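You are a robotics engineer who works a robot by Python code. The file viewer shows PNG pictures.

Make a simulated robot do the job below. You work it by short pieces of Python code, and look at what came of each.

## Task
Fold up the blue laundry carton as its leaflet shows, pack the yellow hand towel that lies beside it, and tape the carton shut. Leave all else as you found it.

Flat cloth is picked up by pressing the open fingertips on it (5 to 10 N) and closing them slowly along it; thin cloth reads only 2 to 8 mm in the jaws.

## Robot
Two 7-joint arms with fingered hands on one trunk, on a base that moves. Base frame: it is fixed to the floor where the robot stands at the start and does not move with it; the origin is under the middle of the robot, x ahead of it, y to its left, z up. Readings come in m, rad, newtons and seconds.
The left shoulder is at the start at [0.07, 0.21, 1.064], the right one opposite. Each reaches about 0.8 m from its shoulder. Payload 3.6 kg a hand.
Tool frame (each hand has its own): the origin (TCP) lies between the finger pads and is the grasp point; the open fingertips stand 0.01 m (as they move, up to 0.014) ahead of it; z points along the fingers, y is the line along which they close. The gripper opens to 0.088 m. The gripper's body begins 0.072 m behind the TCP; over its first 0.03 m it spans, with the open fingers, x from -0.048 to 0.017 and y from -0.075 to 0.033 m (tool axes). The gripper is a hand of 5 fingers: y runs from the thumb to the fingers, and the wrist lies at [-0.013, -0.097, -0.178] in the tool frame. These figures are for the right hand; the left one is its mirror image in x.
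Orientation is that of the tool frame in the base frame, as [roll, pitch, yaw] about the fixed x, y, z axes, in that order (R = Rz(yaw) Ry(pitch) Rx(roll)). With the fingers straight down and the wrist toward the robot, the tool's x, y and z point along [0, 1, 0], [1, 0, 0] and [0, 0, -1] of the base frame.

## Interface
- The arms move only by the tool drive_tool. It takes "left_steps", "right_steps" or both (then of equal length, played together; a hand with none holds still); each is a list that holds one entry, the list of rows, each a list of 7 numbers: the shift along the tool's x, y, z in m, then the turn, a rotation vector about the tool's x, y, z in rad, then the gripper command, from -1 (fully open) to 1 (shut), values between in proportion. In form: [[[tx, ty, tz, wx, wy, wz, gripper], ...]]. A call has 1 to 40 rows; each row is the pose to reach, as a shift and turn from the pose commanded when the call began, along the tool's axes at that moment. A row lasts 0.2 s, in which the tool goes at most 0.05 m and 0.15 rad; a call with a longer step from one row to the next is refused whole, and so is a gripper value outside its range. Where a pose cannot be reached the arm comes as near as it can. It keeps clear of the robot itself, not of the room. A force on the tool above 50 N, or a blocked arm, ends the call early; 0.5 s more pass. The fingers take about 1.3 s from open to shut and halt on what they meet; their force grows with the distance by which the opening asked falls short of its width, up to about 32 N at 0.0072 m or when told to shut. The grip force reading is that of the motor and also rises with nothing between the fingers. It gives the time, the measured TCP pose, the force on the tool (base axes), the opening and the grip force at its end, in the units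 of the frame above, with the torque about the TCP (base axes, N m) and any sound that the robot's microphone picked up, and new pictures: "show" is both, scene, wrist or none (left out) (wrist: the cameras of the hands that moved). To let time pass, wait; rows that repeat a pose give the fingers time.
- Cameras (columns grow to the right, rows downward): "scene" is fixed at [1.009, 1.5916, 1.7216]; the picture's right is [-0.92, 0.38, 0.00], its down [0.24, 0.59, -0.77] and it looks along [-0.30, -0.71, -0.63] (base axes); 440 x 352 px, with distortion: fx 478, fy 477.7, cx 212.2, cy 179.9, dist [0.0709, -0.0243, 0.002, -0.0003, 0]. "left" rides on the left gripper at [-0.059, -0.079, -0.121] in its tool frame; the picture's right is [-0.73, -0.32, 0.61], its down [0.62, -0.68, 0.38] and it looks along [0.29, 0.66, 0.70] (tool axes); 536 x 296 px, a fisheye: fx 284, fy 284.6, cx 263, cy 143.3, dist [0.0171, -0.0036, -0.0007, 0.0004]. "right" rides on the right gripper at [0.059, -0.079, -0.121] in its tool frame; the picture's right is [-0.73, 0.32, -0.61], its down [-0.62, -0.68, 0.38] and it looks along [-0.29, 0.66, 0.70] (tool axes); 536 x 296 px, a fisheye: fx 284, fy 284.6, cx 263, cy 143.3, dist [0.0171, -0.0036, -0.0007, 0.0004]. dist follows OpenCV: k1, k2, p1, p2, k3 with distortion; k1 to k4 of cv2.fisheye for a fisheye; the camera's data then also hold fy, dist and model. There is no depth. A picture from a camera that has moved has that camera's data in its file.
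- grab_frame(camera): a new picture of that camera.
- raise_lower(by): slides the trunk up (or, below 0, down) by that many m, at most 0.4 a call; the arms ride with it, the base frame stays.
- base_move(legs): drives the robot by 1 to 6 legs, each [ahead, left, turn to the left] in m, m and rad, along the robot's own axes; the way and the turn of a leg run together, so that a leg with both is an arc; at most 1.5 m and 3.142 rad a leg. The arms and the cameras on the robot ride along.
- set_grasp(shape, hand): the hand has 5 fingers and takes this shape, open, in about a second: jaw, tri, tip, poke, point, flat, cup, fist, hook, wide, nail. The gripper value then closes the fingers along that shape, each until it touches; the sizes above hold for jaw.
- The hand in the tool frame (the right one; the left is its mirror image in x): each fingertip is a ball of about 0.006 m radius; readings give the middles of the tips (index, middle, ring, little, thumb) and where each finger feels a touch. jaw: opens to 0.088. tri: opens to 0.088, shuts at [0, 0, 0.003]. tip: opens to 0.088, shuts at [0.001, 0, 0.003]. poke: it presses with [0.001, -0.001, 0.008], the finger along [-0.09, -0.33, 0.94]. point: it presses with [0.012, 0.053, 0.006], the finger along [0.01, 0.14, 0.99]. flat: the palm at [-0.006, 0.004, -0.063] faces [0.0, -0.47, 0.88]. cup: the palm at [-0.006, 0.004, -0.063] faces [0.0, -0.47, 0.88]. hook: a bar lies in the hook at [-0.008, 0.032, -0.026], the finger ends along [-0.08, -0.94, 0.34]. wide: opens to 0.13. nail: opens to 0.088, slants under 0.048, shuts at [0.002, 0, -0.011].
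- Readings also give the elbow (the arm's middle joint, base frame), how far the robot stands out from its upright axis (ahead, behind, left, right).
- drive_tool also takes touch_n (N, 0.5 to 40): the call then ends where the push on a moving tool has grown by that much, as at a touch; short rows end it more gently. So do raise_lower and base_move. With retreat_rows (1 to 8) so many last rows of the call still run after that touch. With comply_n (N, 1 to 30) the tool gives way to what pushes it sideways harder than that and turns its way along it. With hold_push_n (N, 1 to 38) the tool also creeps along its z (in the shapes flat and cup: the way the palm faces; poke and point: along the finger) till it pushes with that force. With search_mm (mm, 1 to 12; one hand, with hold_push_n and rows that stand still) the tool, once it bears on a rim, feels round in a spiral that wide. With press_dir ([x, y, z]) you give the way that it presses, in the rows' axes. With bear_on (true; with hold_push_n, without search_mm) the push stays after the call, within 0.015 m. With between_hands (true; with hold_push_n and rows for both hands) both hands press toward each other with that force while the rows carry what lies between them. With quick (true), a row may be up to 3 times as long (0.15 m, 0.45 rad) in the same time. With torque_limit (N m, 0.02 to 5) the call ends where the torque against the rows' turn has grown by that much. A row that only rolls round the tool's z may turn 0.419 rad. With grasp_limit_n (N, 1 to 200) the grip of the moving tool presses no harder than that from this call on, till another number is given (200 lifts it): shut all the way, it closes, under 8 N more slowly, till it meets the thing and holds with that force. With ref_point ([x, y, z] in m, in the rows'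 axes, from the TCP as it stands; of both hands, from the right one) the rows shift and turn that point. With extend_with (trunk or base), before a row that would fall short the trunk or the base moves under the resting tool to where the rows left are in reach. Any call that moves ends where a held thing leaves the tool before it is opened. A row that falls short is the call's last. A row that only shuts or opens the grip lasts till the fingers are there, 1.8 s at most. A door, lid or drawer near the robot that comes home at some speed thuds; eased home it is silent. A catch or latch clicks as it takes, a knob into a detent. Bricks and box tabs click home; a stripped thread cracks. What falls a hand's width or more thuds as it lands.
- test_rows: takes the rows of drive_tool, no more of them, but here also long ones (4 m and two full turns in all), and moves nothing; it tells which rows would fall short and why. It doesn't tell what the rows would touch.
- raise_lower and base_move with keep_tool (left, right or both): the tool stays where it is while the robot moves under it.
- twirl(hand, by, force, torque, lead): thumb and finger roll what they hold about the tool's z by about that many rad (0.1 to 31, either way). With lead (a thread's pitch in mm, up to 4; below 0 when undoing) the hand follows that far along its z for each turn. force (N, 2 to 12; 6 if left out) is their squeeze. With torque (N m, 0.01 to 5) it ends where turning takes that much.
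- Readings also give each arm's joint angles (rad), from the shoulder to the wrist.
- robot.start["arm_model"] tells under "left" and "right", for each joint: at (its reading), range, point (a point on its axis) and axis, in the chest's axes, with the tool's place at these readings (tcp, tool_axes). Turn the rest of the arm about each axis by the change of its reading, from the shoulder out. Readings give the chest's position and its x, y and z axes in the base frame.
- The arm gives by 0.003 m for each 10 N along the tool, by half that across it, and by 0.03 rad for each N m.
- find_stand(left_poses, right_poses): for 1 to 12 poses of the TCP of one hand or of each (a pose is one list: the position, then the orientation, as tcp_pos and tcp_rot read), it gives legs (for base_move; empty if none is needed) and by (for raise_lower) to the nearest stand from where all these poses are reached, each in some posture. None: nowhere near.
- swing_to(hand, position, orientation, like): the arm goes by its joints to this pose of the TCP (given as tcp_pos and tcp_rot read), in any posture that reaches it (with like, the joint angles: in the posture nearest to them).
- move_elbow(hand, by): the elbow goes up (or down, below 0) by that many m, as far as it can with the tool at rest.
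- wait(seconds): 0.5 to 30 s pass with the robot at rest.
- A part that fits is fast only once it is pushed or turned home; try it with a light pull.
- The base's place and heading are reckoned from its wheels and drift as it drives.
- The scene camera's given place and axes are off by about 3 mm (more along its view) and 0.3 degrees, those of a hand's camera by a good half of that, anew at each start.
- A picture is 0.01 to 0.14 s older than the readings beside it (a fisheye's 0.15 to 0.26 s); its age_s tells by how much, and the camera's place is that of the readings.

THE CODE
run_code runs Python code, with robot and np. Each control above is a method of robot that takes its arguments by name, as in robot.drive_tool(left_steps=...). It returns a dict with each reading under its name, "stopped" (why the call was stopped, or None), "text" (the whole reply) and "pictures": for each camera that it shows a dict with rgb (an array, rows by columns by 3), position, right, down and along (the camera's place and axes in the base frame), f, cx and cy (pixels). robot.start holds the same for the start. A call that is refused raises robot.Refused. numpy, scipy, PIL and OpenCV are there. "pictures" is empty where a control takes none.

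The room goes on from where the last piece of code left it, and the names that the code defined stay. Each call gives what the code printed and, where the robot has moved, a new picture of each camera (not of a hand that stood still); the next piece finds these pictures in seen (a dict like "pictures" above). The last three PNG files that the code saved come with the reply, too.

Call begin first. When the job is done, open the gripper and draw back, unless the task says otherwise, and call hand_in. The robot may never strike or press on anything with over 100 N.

Request:
begin()

```text
The code runs in /workdir/runs/start0.
t: 0.0
left_tcp_pos: [0.3774, 0.427, 0.8956]
left_tcp_rot: [3.139, 0.008, 1.578]
left_wrist_force: [0.3, 0.1, -0.3]
left_torque: [0.02, 0.0, 0.02]
left_width: 0.0876
left_gripper_force: 0.1
left_shape: jaw
left_fingertips: [[-0.0046, 0.0487, 0.0015], [0.009, 0.0497, 0.0033], [0.0224, 0.0495, -0.0001], [0.0357, 0.0472, -0.0156], [-0.0008, -0.0496, 0.0007]]
left_joint angles: [0.586, 2.187, -0.902, 2.309, 1.482, -0.457, 0.518]
left_elbow: [-0.0039, 0.473, 1.2086]
right_tcp_pos: [0.467, 0.0845, 0.9488]
right_tcp_rot: [3.14, 0.002, 1.572]
right_wrist_force: [0.0, -0.4, 0.2]
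right_torque: [0.02, -0.02, 0.02]
right_width: 0.0876
right_gripper_force: 0.1
right_shape: jaw
right_fingertips: [[0.0052, 0.0493, 0.0027], [-0.009, 0.0505, 0.0023], [-0.0223, 0.0498, 0.0004], [-0.0368, 0.0479, -0.0159], [0.0002, -0.05, 0.0006]]
right_joint angles: [2.065, 0.101, -1.805, 1.88, -1.817, 1.388, -1.321]
right_elbow: [0.344, -0.212, 1.2041]
trunk travel left (down, up): [-0.6, 0.34]
robot x, y, heading: [-0.0037, 0.0003, -0.003]
stands out: [0.532, 0.266, 0.544, 0.275]
chest position: [0.0216, 0.0031, 1.0673]
chest axes: [[0.9998, 0.0, -0.0201], [0.0, 1.0, -0.0017], [0.0201, 0.0017, 0.9998]]
at 0 s; pictures: scene, right, left
```

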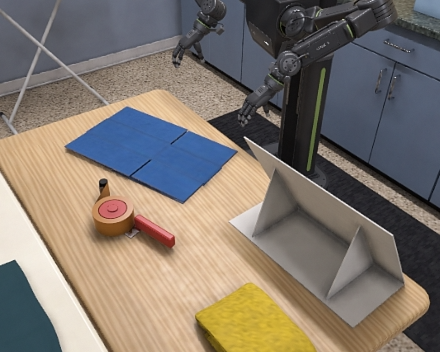

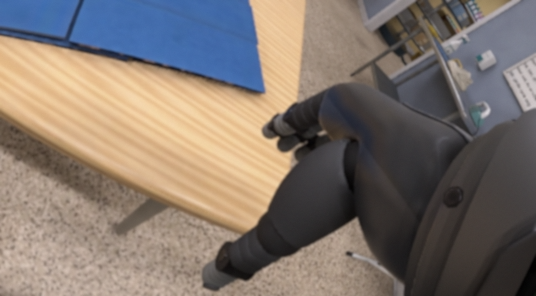

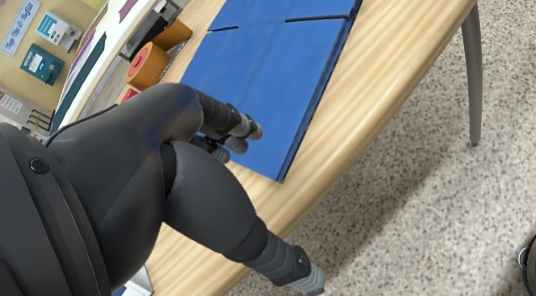

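```python
import numpy as np, cv2, json, os
from PIL import Image
s=robot.start
print(s.keys())
print(s['text'])
for k,v in s['pictures'].items():
    print(k,{a:(b if a!='rgb' else b.shape) for a,b in v.items()})
print(s['arm_model'])
im=s['pictures']['scene']['rgb']
Image.fromarray(im).resize((1320,1056),Image.LANCZOS).save('scene0.png')
print(os.getcwd(), os.listdir('.'))
```

```text
dict_keys(['stopped', 'text', 't', 'left_tcp_pos', 'left_tcp_rot', 'left_wrist_force', 'left_torque', 'left_width', 'left_gripper_force', 'left_shape', 'left_fingertips', 'left_joint angles', 'left_elbow', 'right_tcp_pos', 'right_tcp_rot', 'right_wrist_force', 'right_torque', 'right_width', 'right_gripper_force', 'right_shape', 'right_fingertips', 'right_joint angles', 'right_elbow', 'trunk travel left (down, up)', 'robot x, y, heading', 'stands out', 'chest position', 'chest axes', 'pictures', 'arm_model'])
t: 0.0
left_tcp_pos: [0.3774, 0.427, 0.8956]
left_tcp_rot: [3.139, 0.008, 1.578]
left_wrist_force: [0.3, 0.1, -0.3]
left_torque: [0.02, 0.0, 0.02]
left_width: 0.0876
left_gripper_force: 0.1
left_shape: jaw
left_fingertips: [[-0.0046, 0.0487, 0.0015], [0.009, 0.0497, 0.0033], [0.0224, 0.0495, -0.0001], [0.0357, 0.0472, -0.0156], [-0.0008, -0.0496, 0.0007]]
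left_joint angles: [0.586, 2.187, -0.902, 2.309, 1.482, -0.457, 0.518]
left_elbow: [-0.0039, 0.473, 1.2086]
right_tcp_pos: [0.467, 0.0845, 0.9488]
right_tcp_rot: [3.14, 0.002, 1.572]
right_wrist_force: [0.0, -0.4, 0.2]
right_torque: [0.02, -0.02, 0.02]
right_width: 0.0876
right_gripper_force: 0.1
right_shape: jaw
right_fingertips: [[0.0052, 0.0493, 0.0027], [-0.009, 0.0505, 0.0023], [-0.0223, 0.0498, 0.0004], [-0.0368, 0.0479, -0.0159], [0.0002, -0.05, 0.0006]]
right_joint angles: [2.065, 0.101, -1.805, 1.88, -1.817, 1.388, -1.321]
right_elbow: [0.344, -0.212, 1.2041]
trunk travel left (down, up): [-0.6, 0.34]
robot x, y, heading: [-0.0037, 0.0003, -0.003]
stands out: [0.532, 0.266, 0.544, 0.275]
chest position: [0.0216, 0.0031, 1.0673]
chest axes: [[0.9998, 0.0, -0.0201], [0.0, 1.0, -0.0017], [0.0201, 0.0017, 0.9998]]
scene {'position': array([1.009 , 1.5916, 1.7216]), 'right': array([-0.9237,  0.3832,  0.    ]), 'down': array([ 0.2427,  0.5851, -0.7738]), 'along': array([-0.2965, -0.7147, -0.6334]), 'f': 478.0, 'cx': 212.2, 'cy': 179.9, 'fy': 477.7, 'dist': array([ 0.0709, -0.0243,  0.002 , -0.0003,  0.    ]), 'model': 'radial', 'age_s': 0.092, 'rgb': (352, 440, 3)}
right {'position': array([0.388 , 0.1423, 1.0697]), 'right': array([ 0.322 , -0.7255,  0.6082]), 'down': array([-0.6812, -0.6237, -0.3834]), 'along': array([ 0.6575, -0.2908, -0.6951]), 'f': 284.0, 'cx': 263.0, 'cy': 143.3, 'fy': 284.6, 'dist': array([ 0.0171, -0.0036, -0.0007,  0.0004]), 'model': 'fisheye', 'age_s': 0.196, 'rgb': (296, 536, 3)}
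left {'position': array([0.2981, 0.3672, 1.0169]), 'right': array([-0.3136, -0.7345, -0.6019]), 'down': array([-0.6869,  0.6131, -0.3903]), 'along': array([ 0.6556,  0.291 , -0.6968]), 'f': 284.0, 'cx': 263.0, 'cy': 143.3, 'fy': 284.6, 'dist': array([ 0.0171, -0.0036, -0.0007,  0.0004]), 'model': 'fisheye', 'age_s': 0.186, 'rgb': (296, 536, 3)}
{'left': {'at': [0.58591, 2.1862, -0.90268, 2.30855, 1.48231, -0.45728, 0.51889], 'range': [[-1.15192, 2.96706], [-0.40143, 2.56563], [-2.56563, 2.56563], [0.03491, 2.51327], [-2.86234, 2.86234], [-1.41372, 1.41372], [-3.00197, 3.00197]], 'point': [[0.0486, 0.1405, -0.0009], [0.0486, 0.2085, -0.0008], [0.0183, 0.2835, 0.043], [-0.0268, 0.4719, 0.1401], [0.0641, 0.4785, 0.1052], [0.236, 0.4363, 0.0164], [0.271, 0.4364, -0.026]], 'axis': [[0.0, -1.0, -0.0017], [0.822, -0.001, 0.5696], [0.3288, -0.8157, -0.4759], [-0.3571, 0.3591, -0.8623], [-0.8681, 0.2132, 0.4483], [-0.375, -0.8733, -0.3109], [-0.6353, -0.0021, 0.7722]], 'slides': [False, False, False, False, False, False, False], 'tcp': [0.3405, 0.4238, -0.157], 'tool_axes': [[-0.009, 0.9999, -0.0048], [0.999, 0.0092, 0.0427], [0.0427, -0.0044, -0.9991]]}, 'right': {'at': [2.06455, 0.10123, -1.80519, 1.87885, -1.81654, 1.38823, -1.32121], 'range': [[-1.15192, 2.96706], [-0.40143, 2.56563], [-2.56563, 2.56563], [0.03491, 2.51327], [-2.86234, 2.86234], [-1.41372, 1.41372], [-3.00197, 3.00197]], 'point': [[0.0486, -0.1442, -0.0014], [0.0486, -0.2121, -0.0015], [0.1283, -0.2215, 0.0434], [0.3202, -0.2152, 0.144], [0.3393, -0.1206, 0.1289], [0.3249, 0.0682, 0.0708], [0.3599, 0.0682, 0.0283]], 'axis': [[0.0, -1.0, -0.0017], [0.4915, 0.0015, -0.8709], [0.8664, -0.1018, 0.4888], [-0.4577, 0.2295, 0.859], [-0.0725, 0.9533, -0.2933], [-0.7482, -0.2465, -0.616], [0.6354, 0.0011, -0.7722]], 'slides':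 [False, False, False, False, False, False, False], 'tcp': [0.4293, 0.081, -0.1027], 'tool_axes': [[-0.0003, 1.0, 0.0013], [0.9991, 0.0002, 0.0428], [0.0428, 0.0013, -0.9991]]}}
/workdir/runs/start0 ['now.json', '.link', '.new', '.mark', '.shown', 'scene0.png', 'printed.txt', 'pics']
at 0 s; pictures: scene0.png
```

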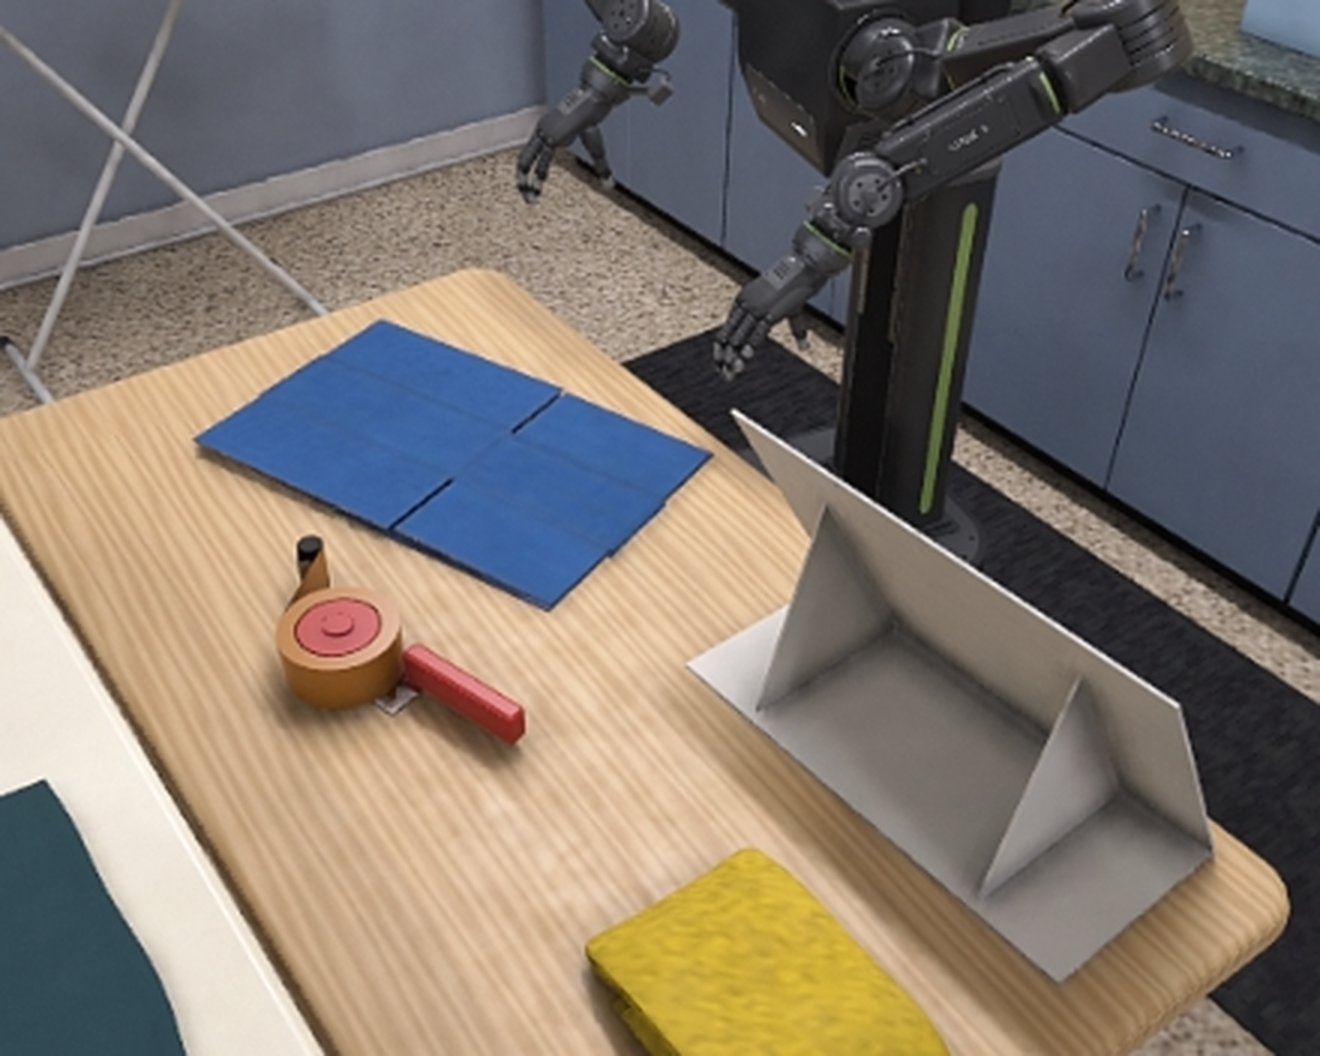

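```python
lib = r'''
import numpy as np, cv2, time
from PIL import Image, ImageDraw
from scipy.spatial.transform import Rotation as Rot, Slerp
np.set_printoptions(precision=4, suppress=True, linewidth=160)
def Kof(p): return np.array([[p['f'],0,p['cx']],[0,p.get('fy',p['f']),p['cy']],[0,0,1.]])
def Rcam(p): return np.array([p['right'],p['down'],p['along']]).T
def ray(p,uv):
    uv=np.array(uv,float).reshape(-1,1,2)
    if p['model']=='fisheye':
        x=(uv[:,0,0]-p['cx'])/p['f']; y=(uv[:,0,1]-p['cy'])/p['fy']
        td=np.hypot(x,y); th=td.copy(); k=p['dist']
        for i in range(10):
            th=td/(1+k[0]*th**2+k[1]*th**4+k[2]*th**6+k[3]*th**8)
        s=np.sin(th)/np.maximum(td,1e-9)
        d=np.c_[x*s,y*s,np.cos(th)]
    else:
        n=cv2.undistortPoints(uv,Kof(p),np.array(p['dist'],float)).reshape(-1,2)
        d=np.c_[n,np.ones(len(n))]
    d=d@Rcam(p).T
    d/=np.linalg.norm(d,axis=1)[:,None]
    return d[0] if len(d)==1 else d
def proj(p,X):
    X=np.array(X,float).reshape(-1,3)
    c=(X-p['position'])@Rcam(p)
    k=p['dist']
    if p['model']=='fisheye':
        r=np.hypot(c[:,0],c[:,1]); th=np.arctan2(r,c[:,2])
        td=th*(1+k[0]*th**2+k[1]*th**4+k[2]*th**6+k[3]*th**8)
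        s=td/np.maximum(r,1e-12)
        uv=np.c_[p['cx']+p['f']*c[:,0]*s,p['cy']+p['fy']*c[:,1]*s]
    else:
        x=c[:,0]/c[:,2]; y=c[:,1]/c[:,2]; r2=x*x+y*y
        f=1+k[0]*r2+k[1]*r2**2+k[4]*r2**3
        xd=x*f+2*k[2]*x*y+k[3]*(r2+2*x*x); yd=y*f+k[2]*(r2+2*y*y)+2*k[3]*x*y
        uv=np.c_[p['cx']+p['f']*xd,p['cy']+p['fy']*yd]
    return uv[0] if len(uv)==1 else uv
def onz(p,uv,z):
    d=np.atleast_2d(ray(p,uv)); t=(z-p['position'][2])/d[:,2]
    r=p['position']+d*t[:,None]
    return r[0] if len(r)==1 else r
def onplane(p,uv,p0,n):
    d=np.atleast_2d(ray(p,uv)); n=np.array(n,float); t=((np.array(p0)-p['position'])@n)/(d@n)
    r=p['position']+d*t[:,None]
    return r[0] if len(r)==1 else r
def tri(*obs):
    A=np.zeros((3,3)); b=np.zeros(3)
    for p,uv in obs:
        d=ray(p,uv); M=np.eye(3)-np.outer(d,d); A+=M; b+=M@p['position']
    X=np.linalg.solve(A,b)
    return X,[round(float(np.linalg.norm(proj(p,X)-np.array(uv))),1) for p,uv in obs]
def big(p,name,s=3,box=None,pts=None,lines=None,grid=0):
    im=Image.fromarray(p['rgb'])
    if box is None: box=(0,0,im.width,im.height)
    im=im.crop(box).resize(((box[2]-box[0])*s,(box[3]-box[1])*s),Image.BICUBIC)
    d=ImageDraw.Draw(im)
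    T=lambda uv:((uv[0]+.5-box[0])*s-.5,(uv[1]+.5-box[1])*s-.5)
    if grid:
        for u in range((box[0]//grid+1)*grid,box[2],grid):
            x=T((u,0))[0]; d.line([(x,0),(x,8)],fill=(255,255,0)); d.text((x+2,8),str(u),fill=(255,255,0))
        for v in range((box[1]//grid+1)*grid,box[3],grid):
            y=T((0,v))[1]; d.line([(0,y),(8,y)],fill=(255,255,0)); d.text((10,y-5),str(v),fill=(255,255,0))
    if pts is not None:
        for X in pts:
            x,y=T(proj(p,X)); d.ellipse([x-3,y-3,x+3,y+3],outline=(255,0,0))
    if lines is not None:
        for a,b in lines:
            P=proj(p,np.linspace(a,b,20)); d.line([T(q) for q in P],fill=(0,255,0))
    if name: im.save(name)
    return im
def planeview(p,o,ex,ey,w,h,res,name=None,ticks=None):
    """o = top-left corner, ex right, ey down"""
    W=int(w/res); H=int(h/res)
    U,V=np.meshgrid(np.arange(W)*res,np.arange(H)*res)
    X=np.array(o)+U.reshape(-1,1)*np.array(ex)+V.reshape(-1,1)*np.array(ey)
    uv=proj(p,X).astype(np.float32)
    im=cv2.remap(p['rgb'],uv[:,0].reshape(H,W),uv[:,1].reshape(H,W),cv2.INTER_CUBIC)
    if name: Image.fromarray(im).save(name)
    return im
def topview(p,z,x0,x1,y0,y1,res=0.001,name=None,step=0.05):
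    """x up, y left"""
    im=Image.fromarray(planeview(p,[x1,y1,z],[0,-1,0],[-1,0,0],y1-y0,x1-x0,res))
    d=ImageDraw.Draw(im)
    for x in np.arange(np.ceil(x0/step)*step,x1,step):
        v=(x1-x)/res; d.text((2,v-5),'%.2f'%x,fill=(255,0,0))
        for y in np.arange(np.ceil(y0/step)*step,y1,step):
            u=(y1-y)/res; d.line([(u-3,v),(u+3,v)],fill=(255,0,0)); d.line([(u,v-3),(u,v+3)],fill=(255,0,0))
    for y in np.arange(np.ceil(y0/step)*step,y1,step):
        d.text(((y1-y)/res-10,2),'%.2f'%y,fill=(255,0,0))
    if name: im.save(name)
    return im
def pinview(p,name,look=None,up=(0,0,1),f=700,W=1200,H=900):
    a=np.array(p['along']) if look is None else np.array(look)-p['position']
    a=a/np.linalg.norm(a); r=np.cross(a,up); r/=np.linalg.norm(r); dn=np.cross(a,r)
    U,V=np.meshgrid((np.arange(W)-W/2)/f,(np.arange(H)-H/2)/f)
    X=p['position']+a+U.reshape(-1,1)*r+V.reshape(-1,1)*dn
    uv=proj(p,X).astype(np.float32)
    im=cv2.remap(p['rgb'],uv[:,0].reshape(H,W),uv[:,1].reshape(H,W),cv2.INTER_CUBIC)
    if name: Image.fromarray(im).save(name)
    return dict(position=p['position'],right=r,down=dn,along=a,f=f,fy=f,cx=W/2,cy=H/2,dist=np.zeros(5),model='radial',rgb=im)
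def Rof(rpy): return Rot.from_euler('xyz',rpy).as_matrix()
def rpyof(R): return Rot.from_matrix(R).as_euler('xyz')
def unit(v): v=np.array(v,float); return v/np.linalg.norm(v)
def Rzy(z,y):
    z=unit(z); y=np.array(y,float); y=unit(y-z*(y@z)); return np.array([np.cross(y,z),y,z]).T
def rotv(axis,deg): return Rot.from_rotvec(unit(axis)*np.radians(deg)).as_matrix()
CAMP={'left':np.array([-0.059,-0.079,-0.121]),'right':np.array([0.059,-0.079,-0.121])}
'''
open('lib.py','w').write(lib); exec(lib)
P0=robot.start['pictures']
print(tri((P0['scene'],(126.7,106.7)),(P0['right'],(264,92))))
print(tri((P0['scene'],(236.7,151.3)),(P0['left'],(281,182))))
CAMR={}
for h in ['left','right']:
    R=Rof(robot.start[h+'_tcp_rot']); CAMR[h]=R.T@Rcam(P0[h]); print(CAMR[h], R.T@(P0[h]['position']-robot.start[h+'_tcp_pos']))
```

```text
(array([0.7114, 0.0663, 0.8168]), [1.1, 2.8])
(array([0.4471, 0.454 , 0.8044]), [1.0, 3.4])
[[-0.7274  0.6211  0.2918]
 [-0.3205 -0.6835  0.6559]
 [ 0.6069  0.3836  0.6962]] [-0.0602 -0.0794 -0.121 ]
[[-0.7271 -0.6221 -0.2902]
 [ 0.3221 -0.6826  0.656 ]
 [-0.6062  0.3836  0.6967]] [ 0.0577 -0.0787 -0.1211]
at 0 s; pictures: none, as the robot has not moved
```

```python
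topview(P0['scene'],0.80,0.2,1.3,-0.3,1.4,0.0015,'top0.png',0.1)
a=topview(P0['right'],0.80,0.2,1.1,-0.3,0.8,0.002,None,0.1)
b=topview(P0['left'],0.80,0.2,1.1,-0.3,0.8,0.002,None,0.1)
Image.fromarray(np.hstack([np.array(a),np.array(b)])).save('top1.png')
```

```text
at 0 s; pictures: top0.png, top1.png
```

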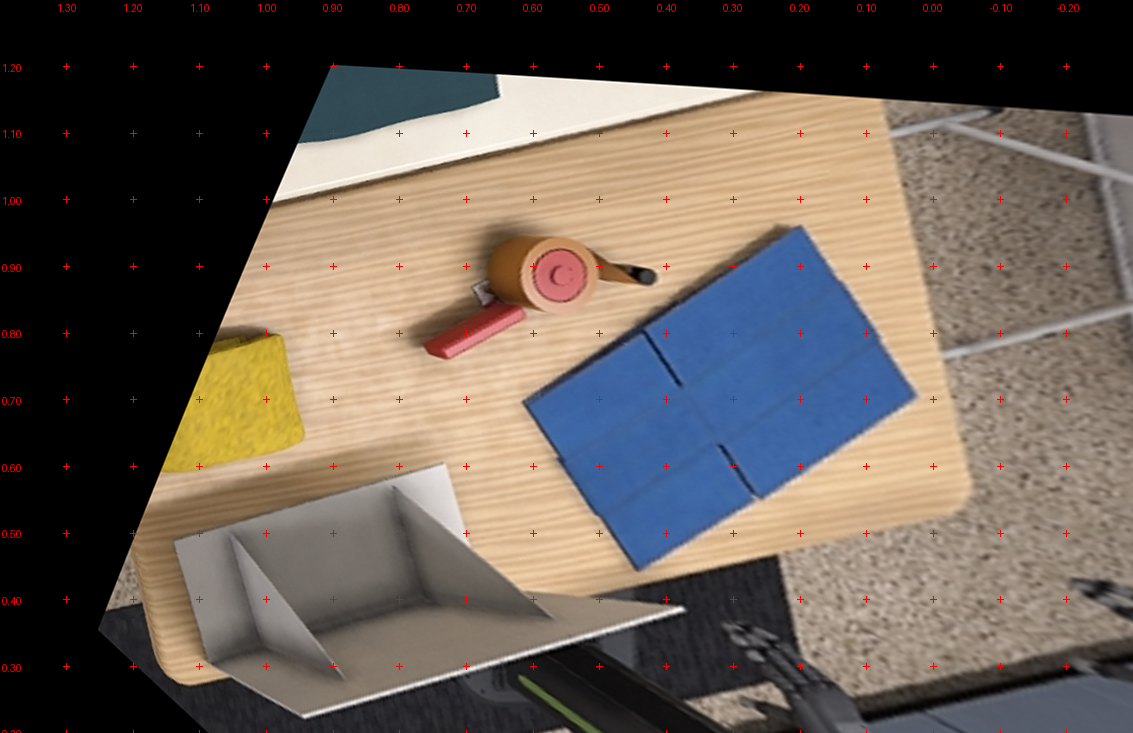

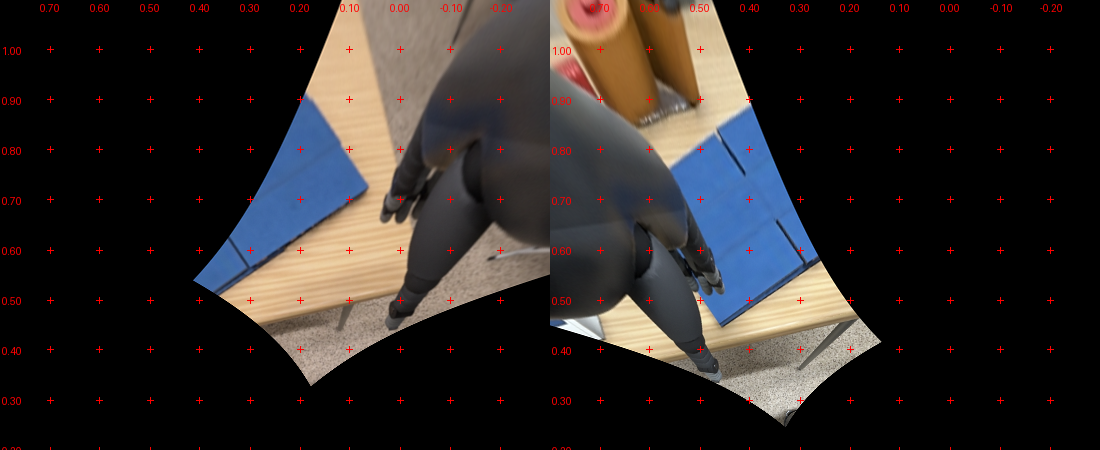

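```python
S=P0['scene']
zt=0.81
A=onz(S,(1212/3,857/3),zt); B=onz(S,(1060/3,980/3),zt); C=onz(S,(688/3,665/3),zt)
print(A,B,C)
n=np.cross(B-A,[0,0,1])
print(onplane(S,(1180/3,705/3),A,n), onplane(S,(735/3,411/3),C,n))
topview(S,0.0,-1.2,1.3,-2.0,1.4,0.003,'top0.png',0.2)
lib2=r'''
ST={}
GR={'left':-1.,'right':-1.}
def upd(r):
    for k,v in r.items():
        if k not in('pictures','text'): ST[k]=v
    return r
def pose(h): return np.array(ST[h+'_tcp_pos'],float),Rof(ST[h+'_tcp_rot'])
def brief(r,hs=('left','right')):
    s='t=%.1f stop=%s'%(r['t'],r['stopped'])
    for h in hs:
        s+='\n  %s p=%s rpy=%s F=%s w=%.4f gf=%.1f'%(h[0].upper(),np.array(r[h+'_tcp_pos']),np.array(r[h+'_tcp_rot']),np.array(r[h+'_wrist_force']),r[h+'_width'],r[h+'_gripper_force'])
    ex=[l for l in r['text'].split('\n') if l.strip() and not any(l.startswith(k) for k in KNOWN)]
    if ex: s+='\n  '+'\n  '.join(ex)
    print(s)
KNOWN=['t:']+[h+'_'+k+':' for h in('left','right') for k in('tcp_pos','tcp_rot','wrist_force','torque','width','gripper_force','shape','fingertips','joint angles','elbow')]+['trunk travel','robot x','stands out','chest ']
def g_of(w): return float(np.clip(1-2*w/0.088,-1,1))
def mkrows(h,path,base=None):
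    p0,R0=base if base is not None else pose(h)
    return [[*map(float,R0.T@(p-p0)),*map(float,Rot.from_matrix(R0.T@R).as_rotvec()),float(g)] for p,R,g in path]
def interp(a,b,n):
    sl=Slerp([0,1],Rot.from_matrix([a[1],b[1]]))
    return [(a[0]+(b[0]-a[0])*i/n,sl(i/n).as_matrix(),a[2]+(b[2]-a[2])*i/n) for i in range(1,n+1)]
def nsteps(a,b,v,w):
    return max(1,int(np.ceil(np.linalg.norm(b[0]-a[0])/v)),int(np.ceil(Rot.from_matrix(a[1].T@b[1]).magnitude()/w)))
def fill(h,wps):
    p,R=pose(h); cur=(p,R,GR[h]); out=[cur]
    for w in wps:
        w=list(w)+[None]*(3-len(w))
        cur=(cur[0] if w[0] is None else np.array(w[0],float),cur[1] if w[1] is None else w[1],cur[2] if w[2] is None else w[2]); out.append(cur)
    return out
def plan(L=None,R=None,v=0.035,w=0.12,hold=0):
    W={h:fill(h,x) for h,x in(('left',L),('right',R)) if x is not None}
    paths={h:[] for h in W}
    m=len(next(iter(W.values())))
    for i in range(m-1):
        n=max(nsteps(W[h][i],W[h][i+1],v,w) for h in W)
        for h in W: paths[h]+=interp(W[h][i],W[h][i+1],n)
    for h in W: paths[h]+=[paths[h][-1]]*hold
    return paths
def play(paths,quiet=False,show='none',**kw):
    n=len(next(iter(paths.values()))); i=0
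    while i<n:
        args={h+'_steps':[mkrows(h,paths[h][i:i+40])] for h in paths}
        r=upd(robot.drive_tool(**args,show=show,**kw))
        for h in paths: GR[h]=paths[h][i:i+40][-1][2]
        i+=40
        if r['stopped']: break
    if not quiet: brief(r,tuple(paths))
    return r
def go(L=None,R=None,v=0.035,w=0.12,hold=0,**kw): return play(plan(L,R,v,w,hold),**kw)
def go1(h,wps,**kw): return go(**{h[0].upper():wps},**kw)
def test(L=None,R=None,v=0.035,w=0.12):
    paths=plan(L,R,v,w)
    n=len(next(iter(paths.values())))
    idx=list(range(n)) if n<=40 else sorted(set(np.linspace(0,n-1,40).round().astype(int)))
    r=robot.test_rows(**{h+'_steps':[mkrows(h,[paths[h][i] for i in idx])] for h in paths})
    print(len(idx),'rows:',r['text']); return r
def rel(h,d=(0,0,0),g=None,n=None,v=0.02,hold=0,quiet=False,**kw):
    p,R=pose(h); d=np.array(d,float); n=n or max(1,int(np.ceil(np.linalg.norm(d)/v))); g=GR[h] if g is None else g
    path=[(p+d*i/n,R,g) for i in range(1,n+1)]; path+=[path[-1]]*hold
    return play({h:path},quiet=quiet,**kw)
def snap(c): return robot.grab_frame(camera=c)['pictures'][c]
def lookR(h,campos,target,px,roll=0):
    """tool pose that puts target at pixel px, picture upright + roll"""
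    pc=dict(P0[h]); pc.update(position=np.zeros(3),right=CAMR[h][:,0],down=CAMR[h][:,1],along=CAMR[h][:,2])
    dt=ray(pc,px); dw=unit(np.array(target)-campos)
    Rt=Rzy(dt,CAMR[h][:,1]); Rw=rotv(dw,roll)@Rzy(dw,[0,0,-1] if abs(dw[2])<0.99 else [-1,0,0])
    R=Rw@Rt.T
    return np.array(campos)-R@CAMP[h],R
'''
open('lib2.py','w').write(lib2); exec(lib2)
upd(robot.start)
for roll in (0,30,60,-30):
    p,R=lookR('left',np.array([0.10,0.82,1.07]),[0.40,0.91,0.92],(370,120),roll)
    print(roll,p,R.T)
```

```text
[0.3166 1.0966 0.81  ] [0.4919 1.1445 0.81  ] [0.608  0.7465 0.81  ]
[0.4494 1.1328 1.0654] [0.5681 0.7355 1.0701]
0 [0.1908 0.9011 0.9723] [[-0.5209  0.6619 -0.539 ]
 [ 0.5814  0.7374  0.3437]
 [ 0.625  -0.1343 -0.769 ]]
30 [0.1999 0.9177 1.0004] [[-0.3833  0.917  -0.1107]
 [ 0.7704  0.3835  0.5093]
 [ 0.5095  0.1099 -0.8534]]
60 [0.215  0.918  1.0308] [[-0.1535  0.9231  0.3525]
 [ 0.8791 -0.0353  0.4754]
 [ 0.4513  0.3829 -0.8061]]
-30 [0.1902 0.8725 0.954 ] [[-0.5295  0.2264 -0.8175]
 [ 0.3628  0.9316  0.023 ]
 [ 0.7668 -0.2844 -0.5754]]
at 0 s; pictures: top0.png
```

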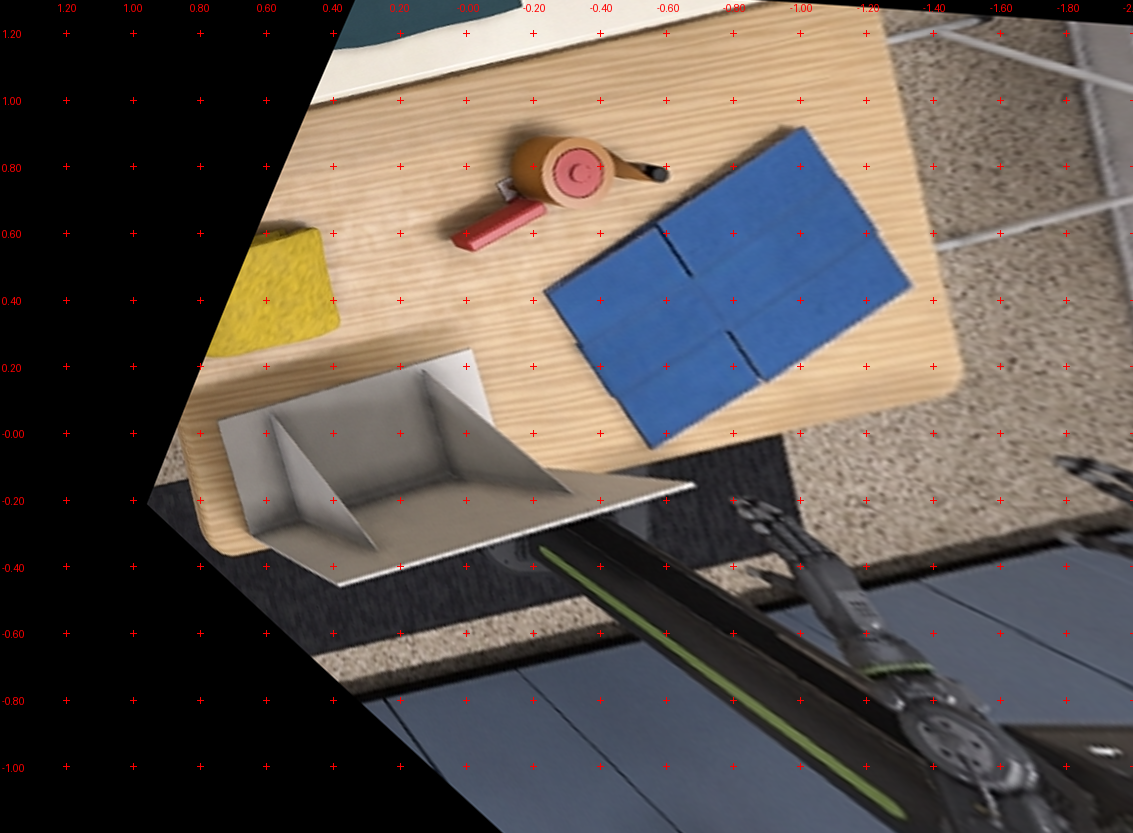

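```python
LC=np.array([0.445,0.93,0.94]); LN=unit([-0.85,-0.24,0.46])
p,R=lookR('left',np.array([0.13,0.80,1.10]),LC,(370,120),45)
print(p,R.T)
r=test(L=[([0.28,0.52,1.02],None),(p,R)])
```

```text
[0.2268 0.9103 1.0469] [[-0.3711  0.9202  0.1245]
 [ 0.8119  0.2564  0.5246]
 [ 0.4508  0.2958 -0.8422]]
18 rows: left hand would fall short: row 17, 18 (row 17: the arm is stretched; short by 0.02 m and 0.035 rad; no clear posture reaches the last pose from here; it does with the base 0.0 m ahead and 0.1 to the left; it does with the tool turned by [0.419, 0.14, 0.279] rad about the base axes; with extend_with the robot looks for a place from which the rows are in reach)
left fingertips at the last pose, as now bent (base frame): [[0.265, 0.918, 1.07], [0.261, 0.931, 1.071], [0.254, 0.943, 1.076], [0.24, 0.95, 1.09], [0.182, 0.896, 1.019]]
at 0 s; pictures: scene
```

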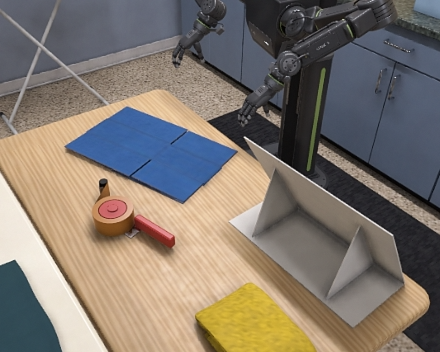

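```python
p,R=lookR('left',np.array([0.13,0.75,1.10]),LC,(370,120),45)
r=go(L=[([0.28,0.52,1.02],None),(p,R)])
c=snap('left'); big(c,'a.png',3)
ex=unit(np.array([0.5681,0.7355,1.0701])-np.array([0.4494,1.1328,1.0701])); ey=unit(np.array([0.3166,1.0966,0.81])-np.array([0.4494,1.1328,1.0654]))
LO=np.array([0.4494,1.1328,1.0654])
planeview(c,LO-0.03*ex-0.03*ey,ex,ey,0.48,0.36,0.00035,'b.png');
```

```text
t=4.8 stop=None
  L p=[0.2093 0.8714 1.0495] rpy=[ 2.558 -0.121  2.086] F=[-0.5 -0.5  0.3] w=0.0876 gf=0.0
  left joints allow a turn about the tool's z of: [0.175, -2.443]
at 5 s; pictures: scene, left, a.png, b.png
```

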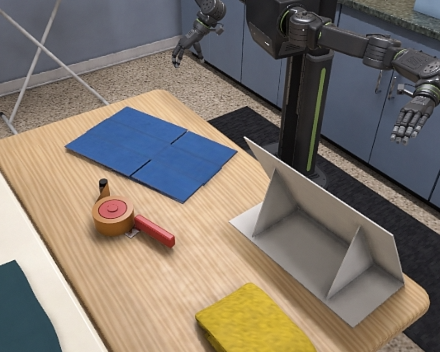

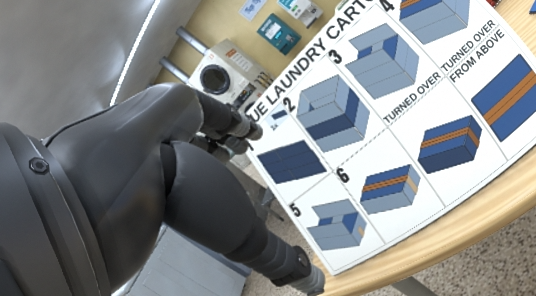

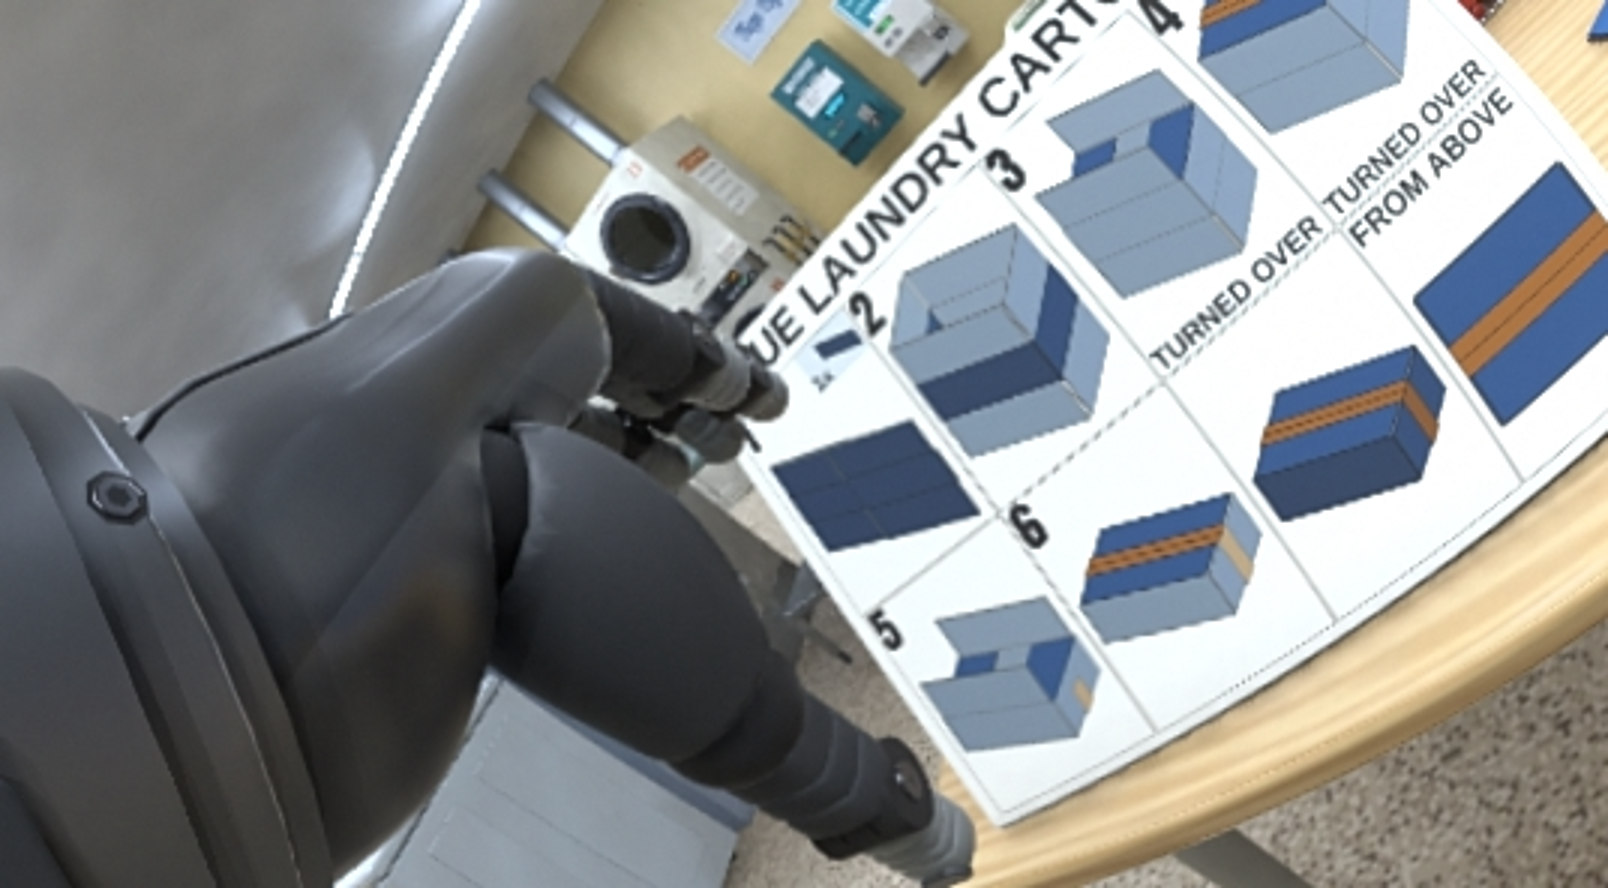

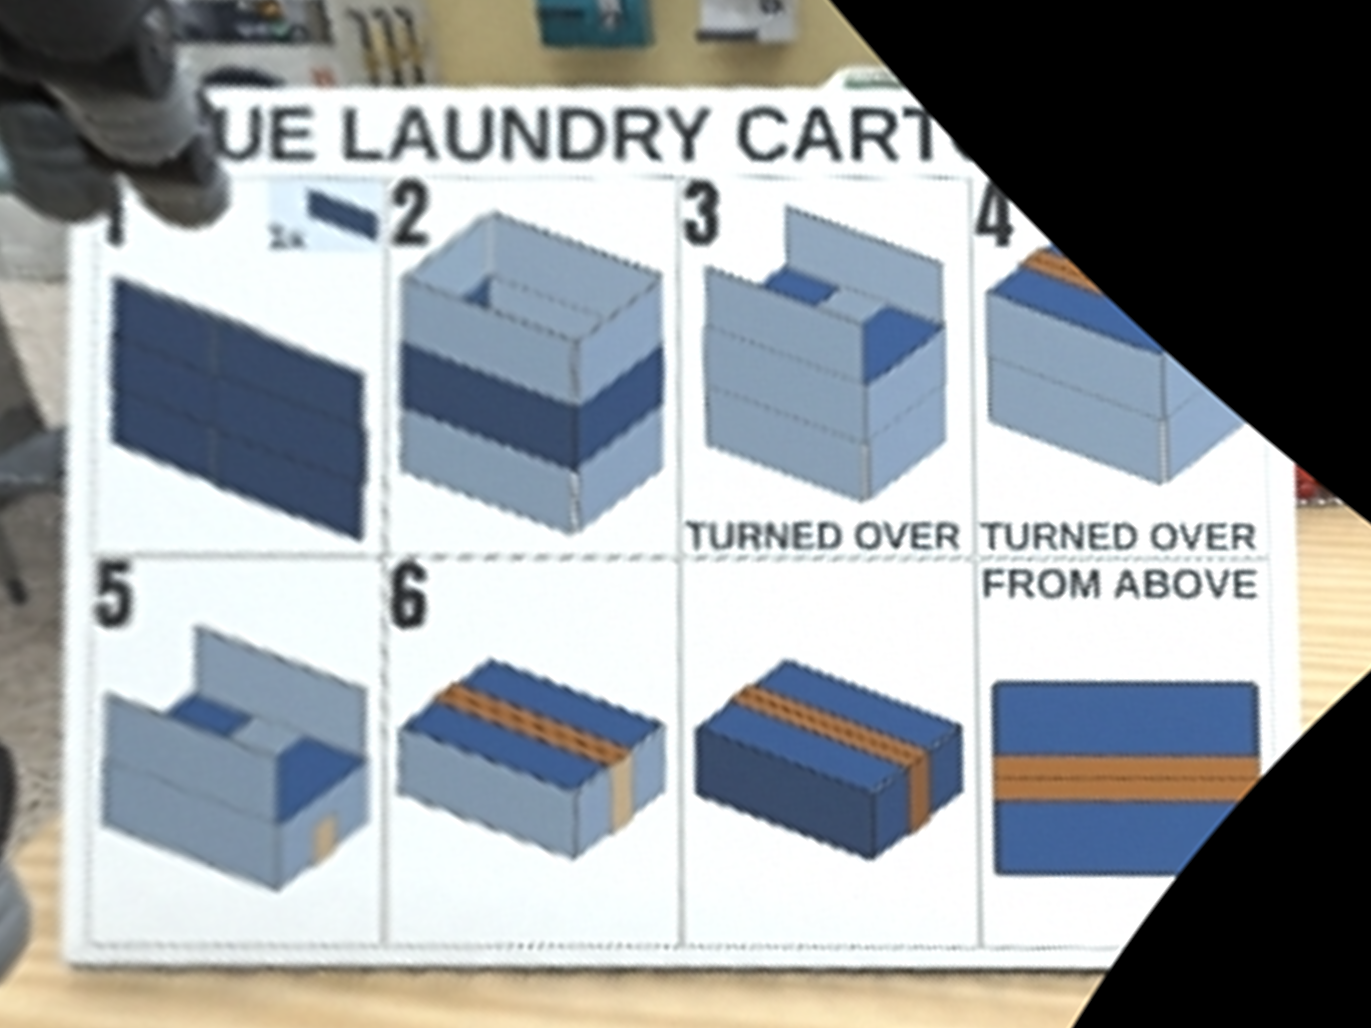

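```python
def leaf(u,v): return LO+ex*u+ey*v
p,R=lookR('left',np.array([0.22,0.72,1.08]),leaf(0.33,0.14),(370,130),30)
print(p,R.T)
r=go(L=[(p,R)])
c=snap('left'); 
planeview(c,LO+0.15*ex-0.03*ey,ex,ey,0.30,0.36,0.0003,'b.png');
```

```text
[0.3216 0.8162 1.0107] [[-0.3718  0.9207 -0.119 ]
 [ 0.7705  0.3775  0.5136]
 [ 0.5178  0.0993 -0.8497]]
t=6.1 stop=None
  L p=[0.3202 0.816  1.0116] rpy=[2.602 0.117 1.962] F=[-0.3  0.4  0.3] w=0.0876 gf=0.0
  left joints allow a turn about the tool's z of: [0.175, -2.269]
at 6 s; pictures: scene, left, b.png
```

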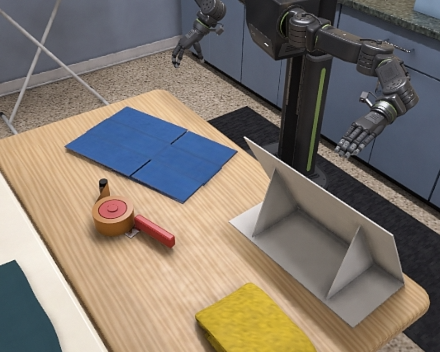

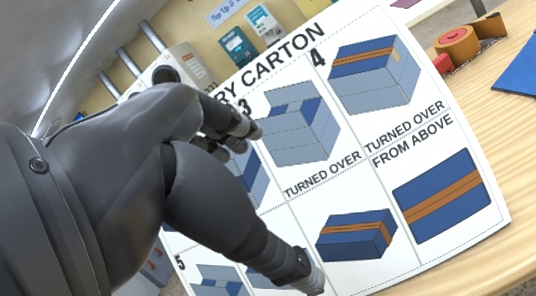

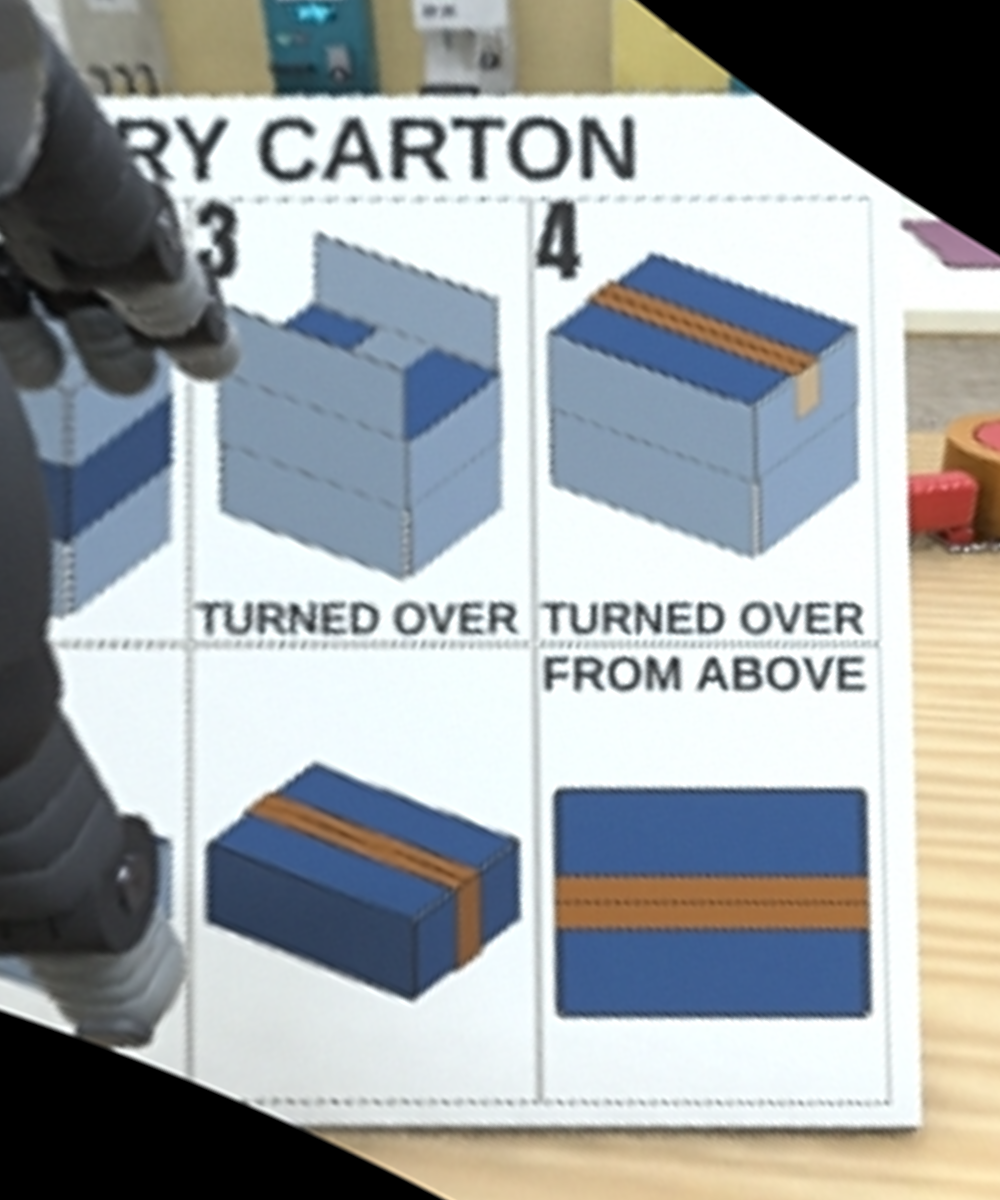

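```python
Rdown=Rzy([0,0,-1],[1,0,0])
r=go(L=[([0.25,0.62,1.08],None),([0.36,0.40,1.0],Rdown)])
r=upd(robot.raise_lower(by=0.15)); brief(r)
print(r['chest position'],r['trunk travel left (down, up)'],r['stands out'])
S=snap('scene')
for uv in [(522/3,297/3),(780/3,520/3),(1240/3,835/3),(0,512/3),(325/3,1056/3),(0,420/3),(440/3,277/3)]:
    print(onz(S,uv,0.81))
big(S,'a.png',8,(60,160,200,270),grid=10);
big(S,'b.png',6,(50,90,260,220),grid=10);
```

```text
t=9.7 stop=None
  L p=[0.3596 0.3991 0.9966] rpy=[ 3.141 -0.001  1.568] F=[0.4 0.2 0.9] w=0.0876 gf=0.1
  left joints allow a turn about the tool's z of: [1.047, -1.745]
t=11.9 stop=None
  L p=[0.3592 0.3988 1.1458] rpy=[3.139 0.001 1.566] F=[-0.5  0.3 -0.5] w=0.0876 gf=0.0
  R p=[0.4686 0.0822 1.0974] rpy=[3.14  0.004 1.572] F=[ 0.2 -0.4  0.3] w=0.0876 gf=0.0
[0.0244, 0.002, 1.2113] [-0.744, 0.196] [0.532, 0.266, 0.553, 0.276]
[0.5303 0.0602 0.81  ]
[0.435  0.5897 0.81  ]
[0.2817 1.0873 0.81  ]
[1.1617 0.2736 0.81  ]
[0.9968 1.0005 0.81  ]
[1.1501 0.1007 0.81  ]
[ 0.6112 -0.0283  0.81  ]
at 12 s; pictures: scene, right, left, a.png, b.png
```

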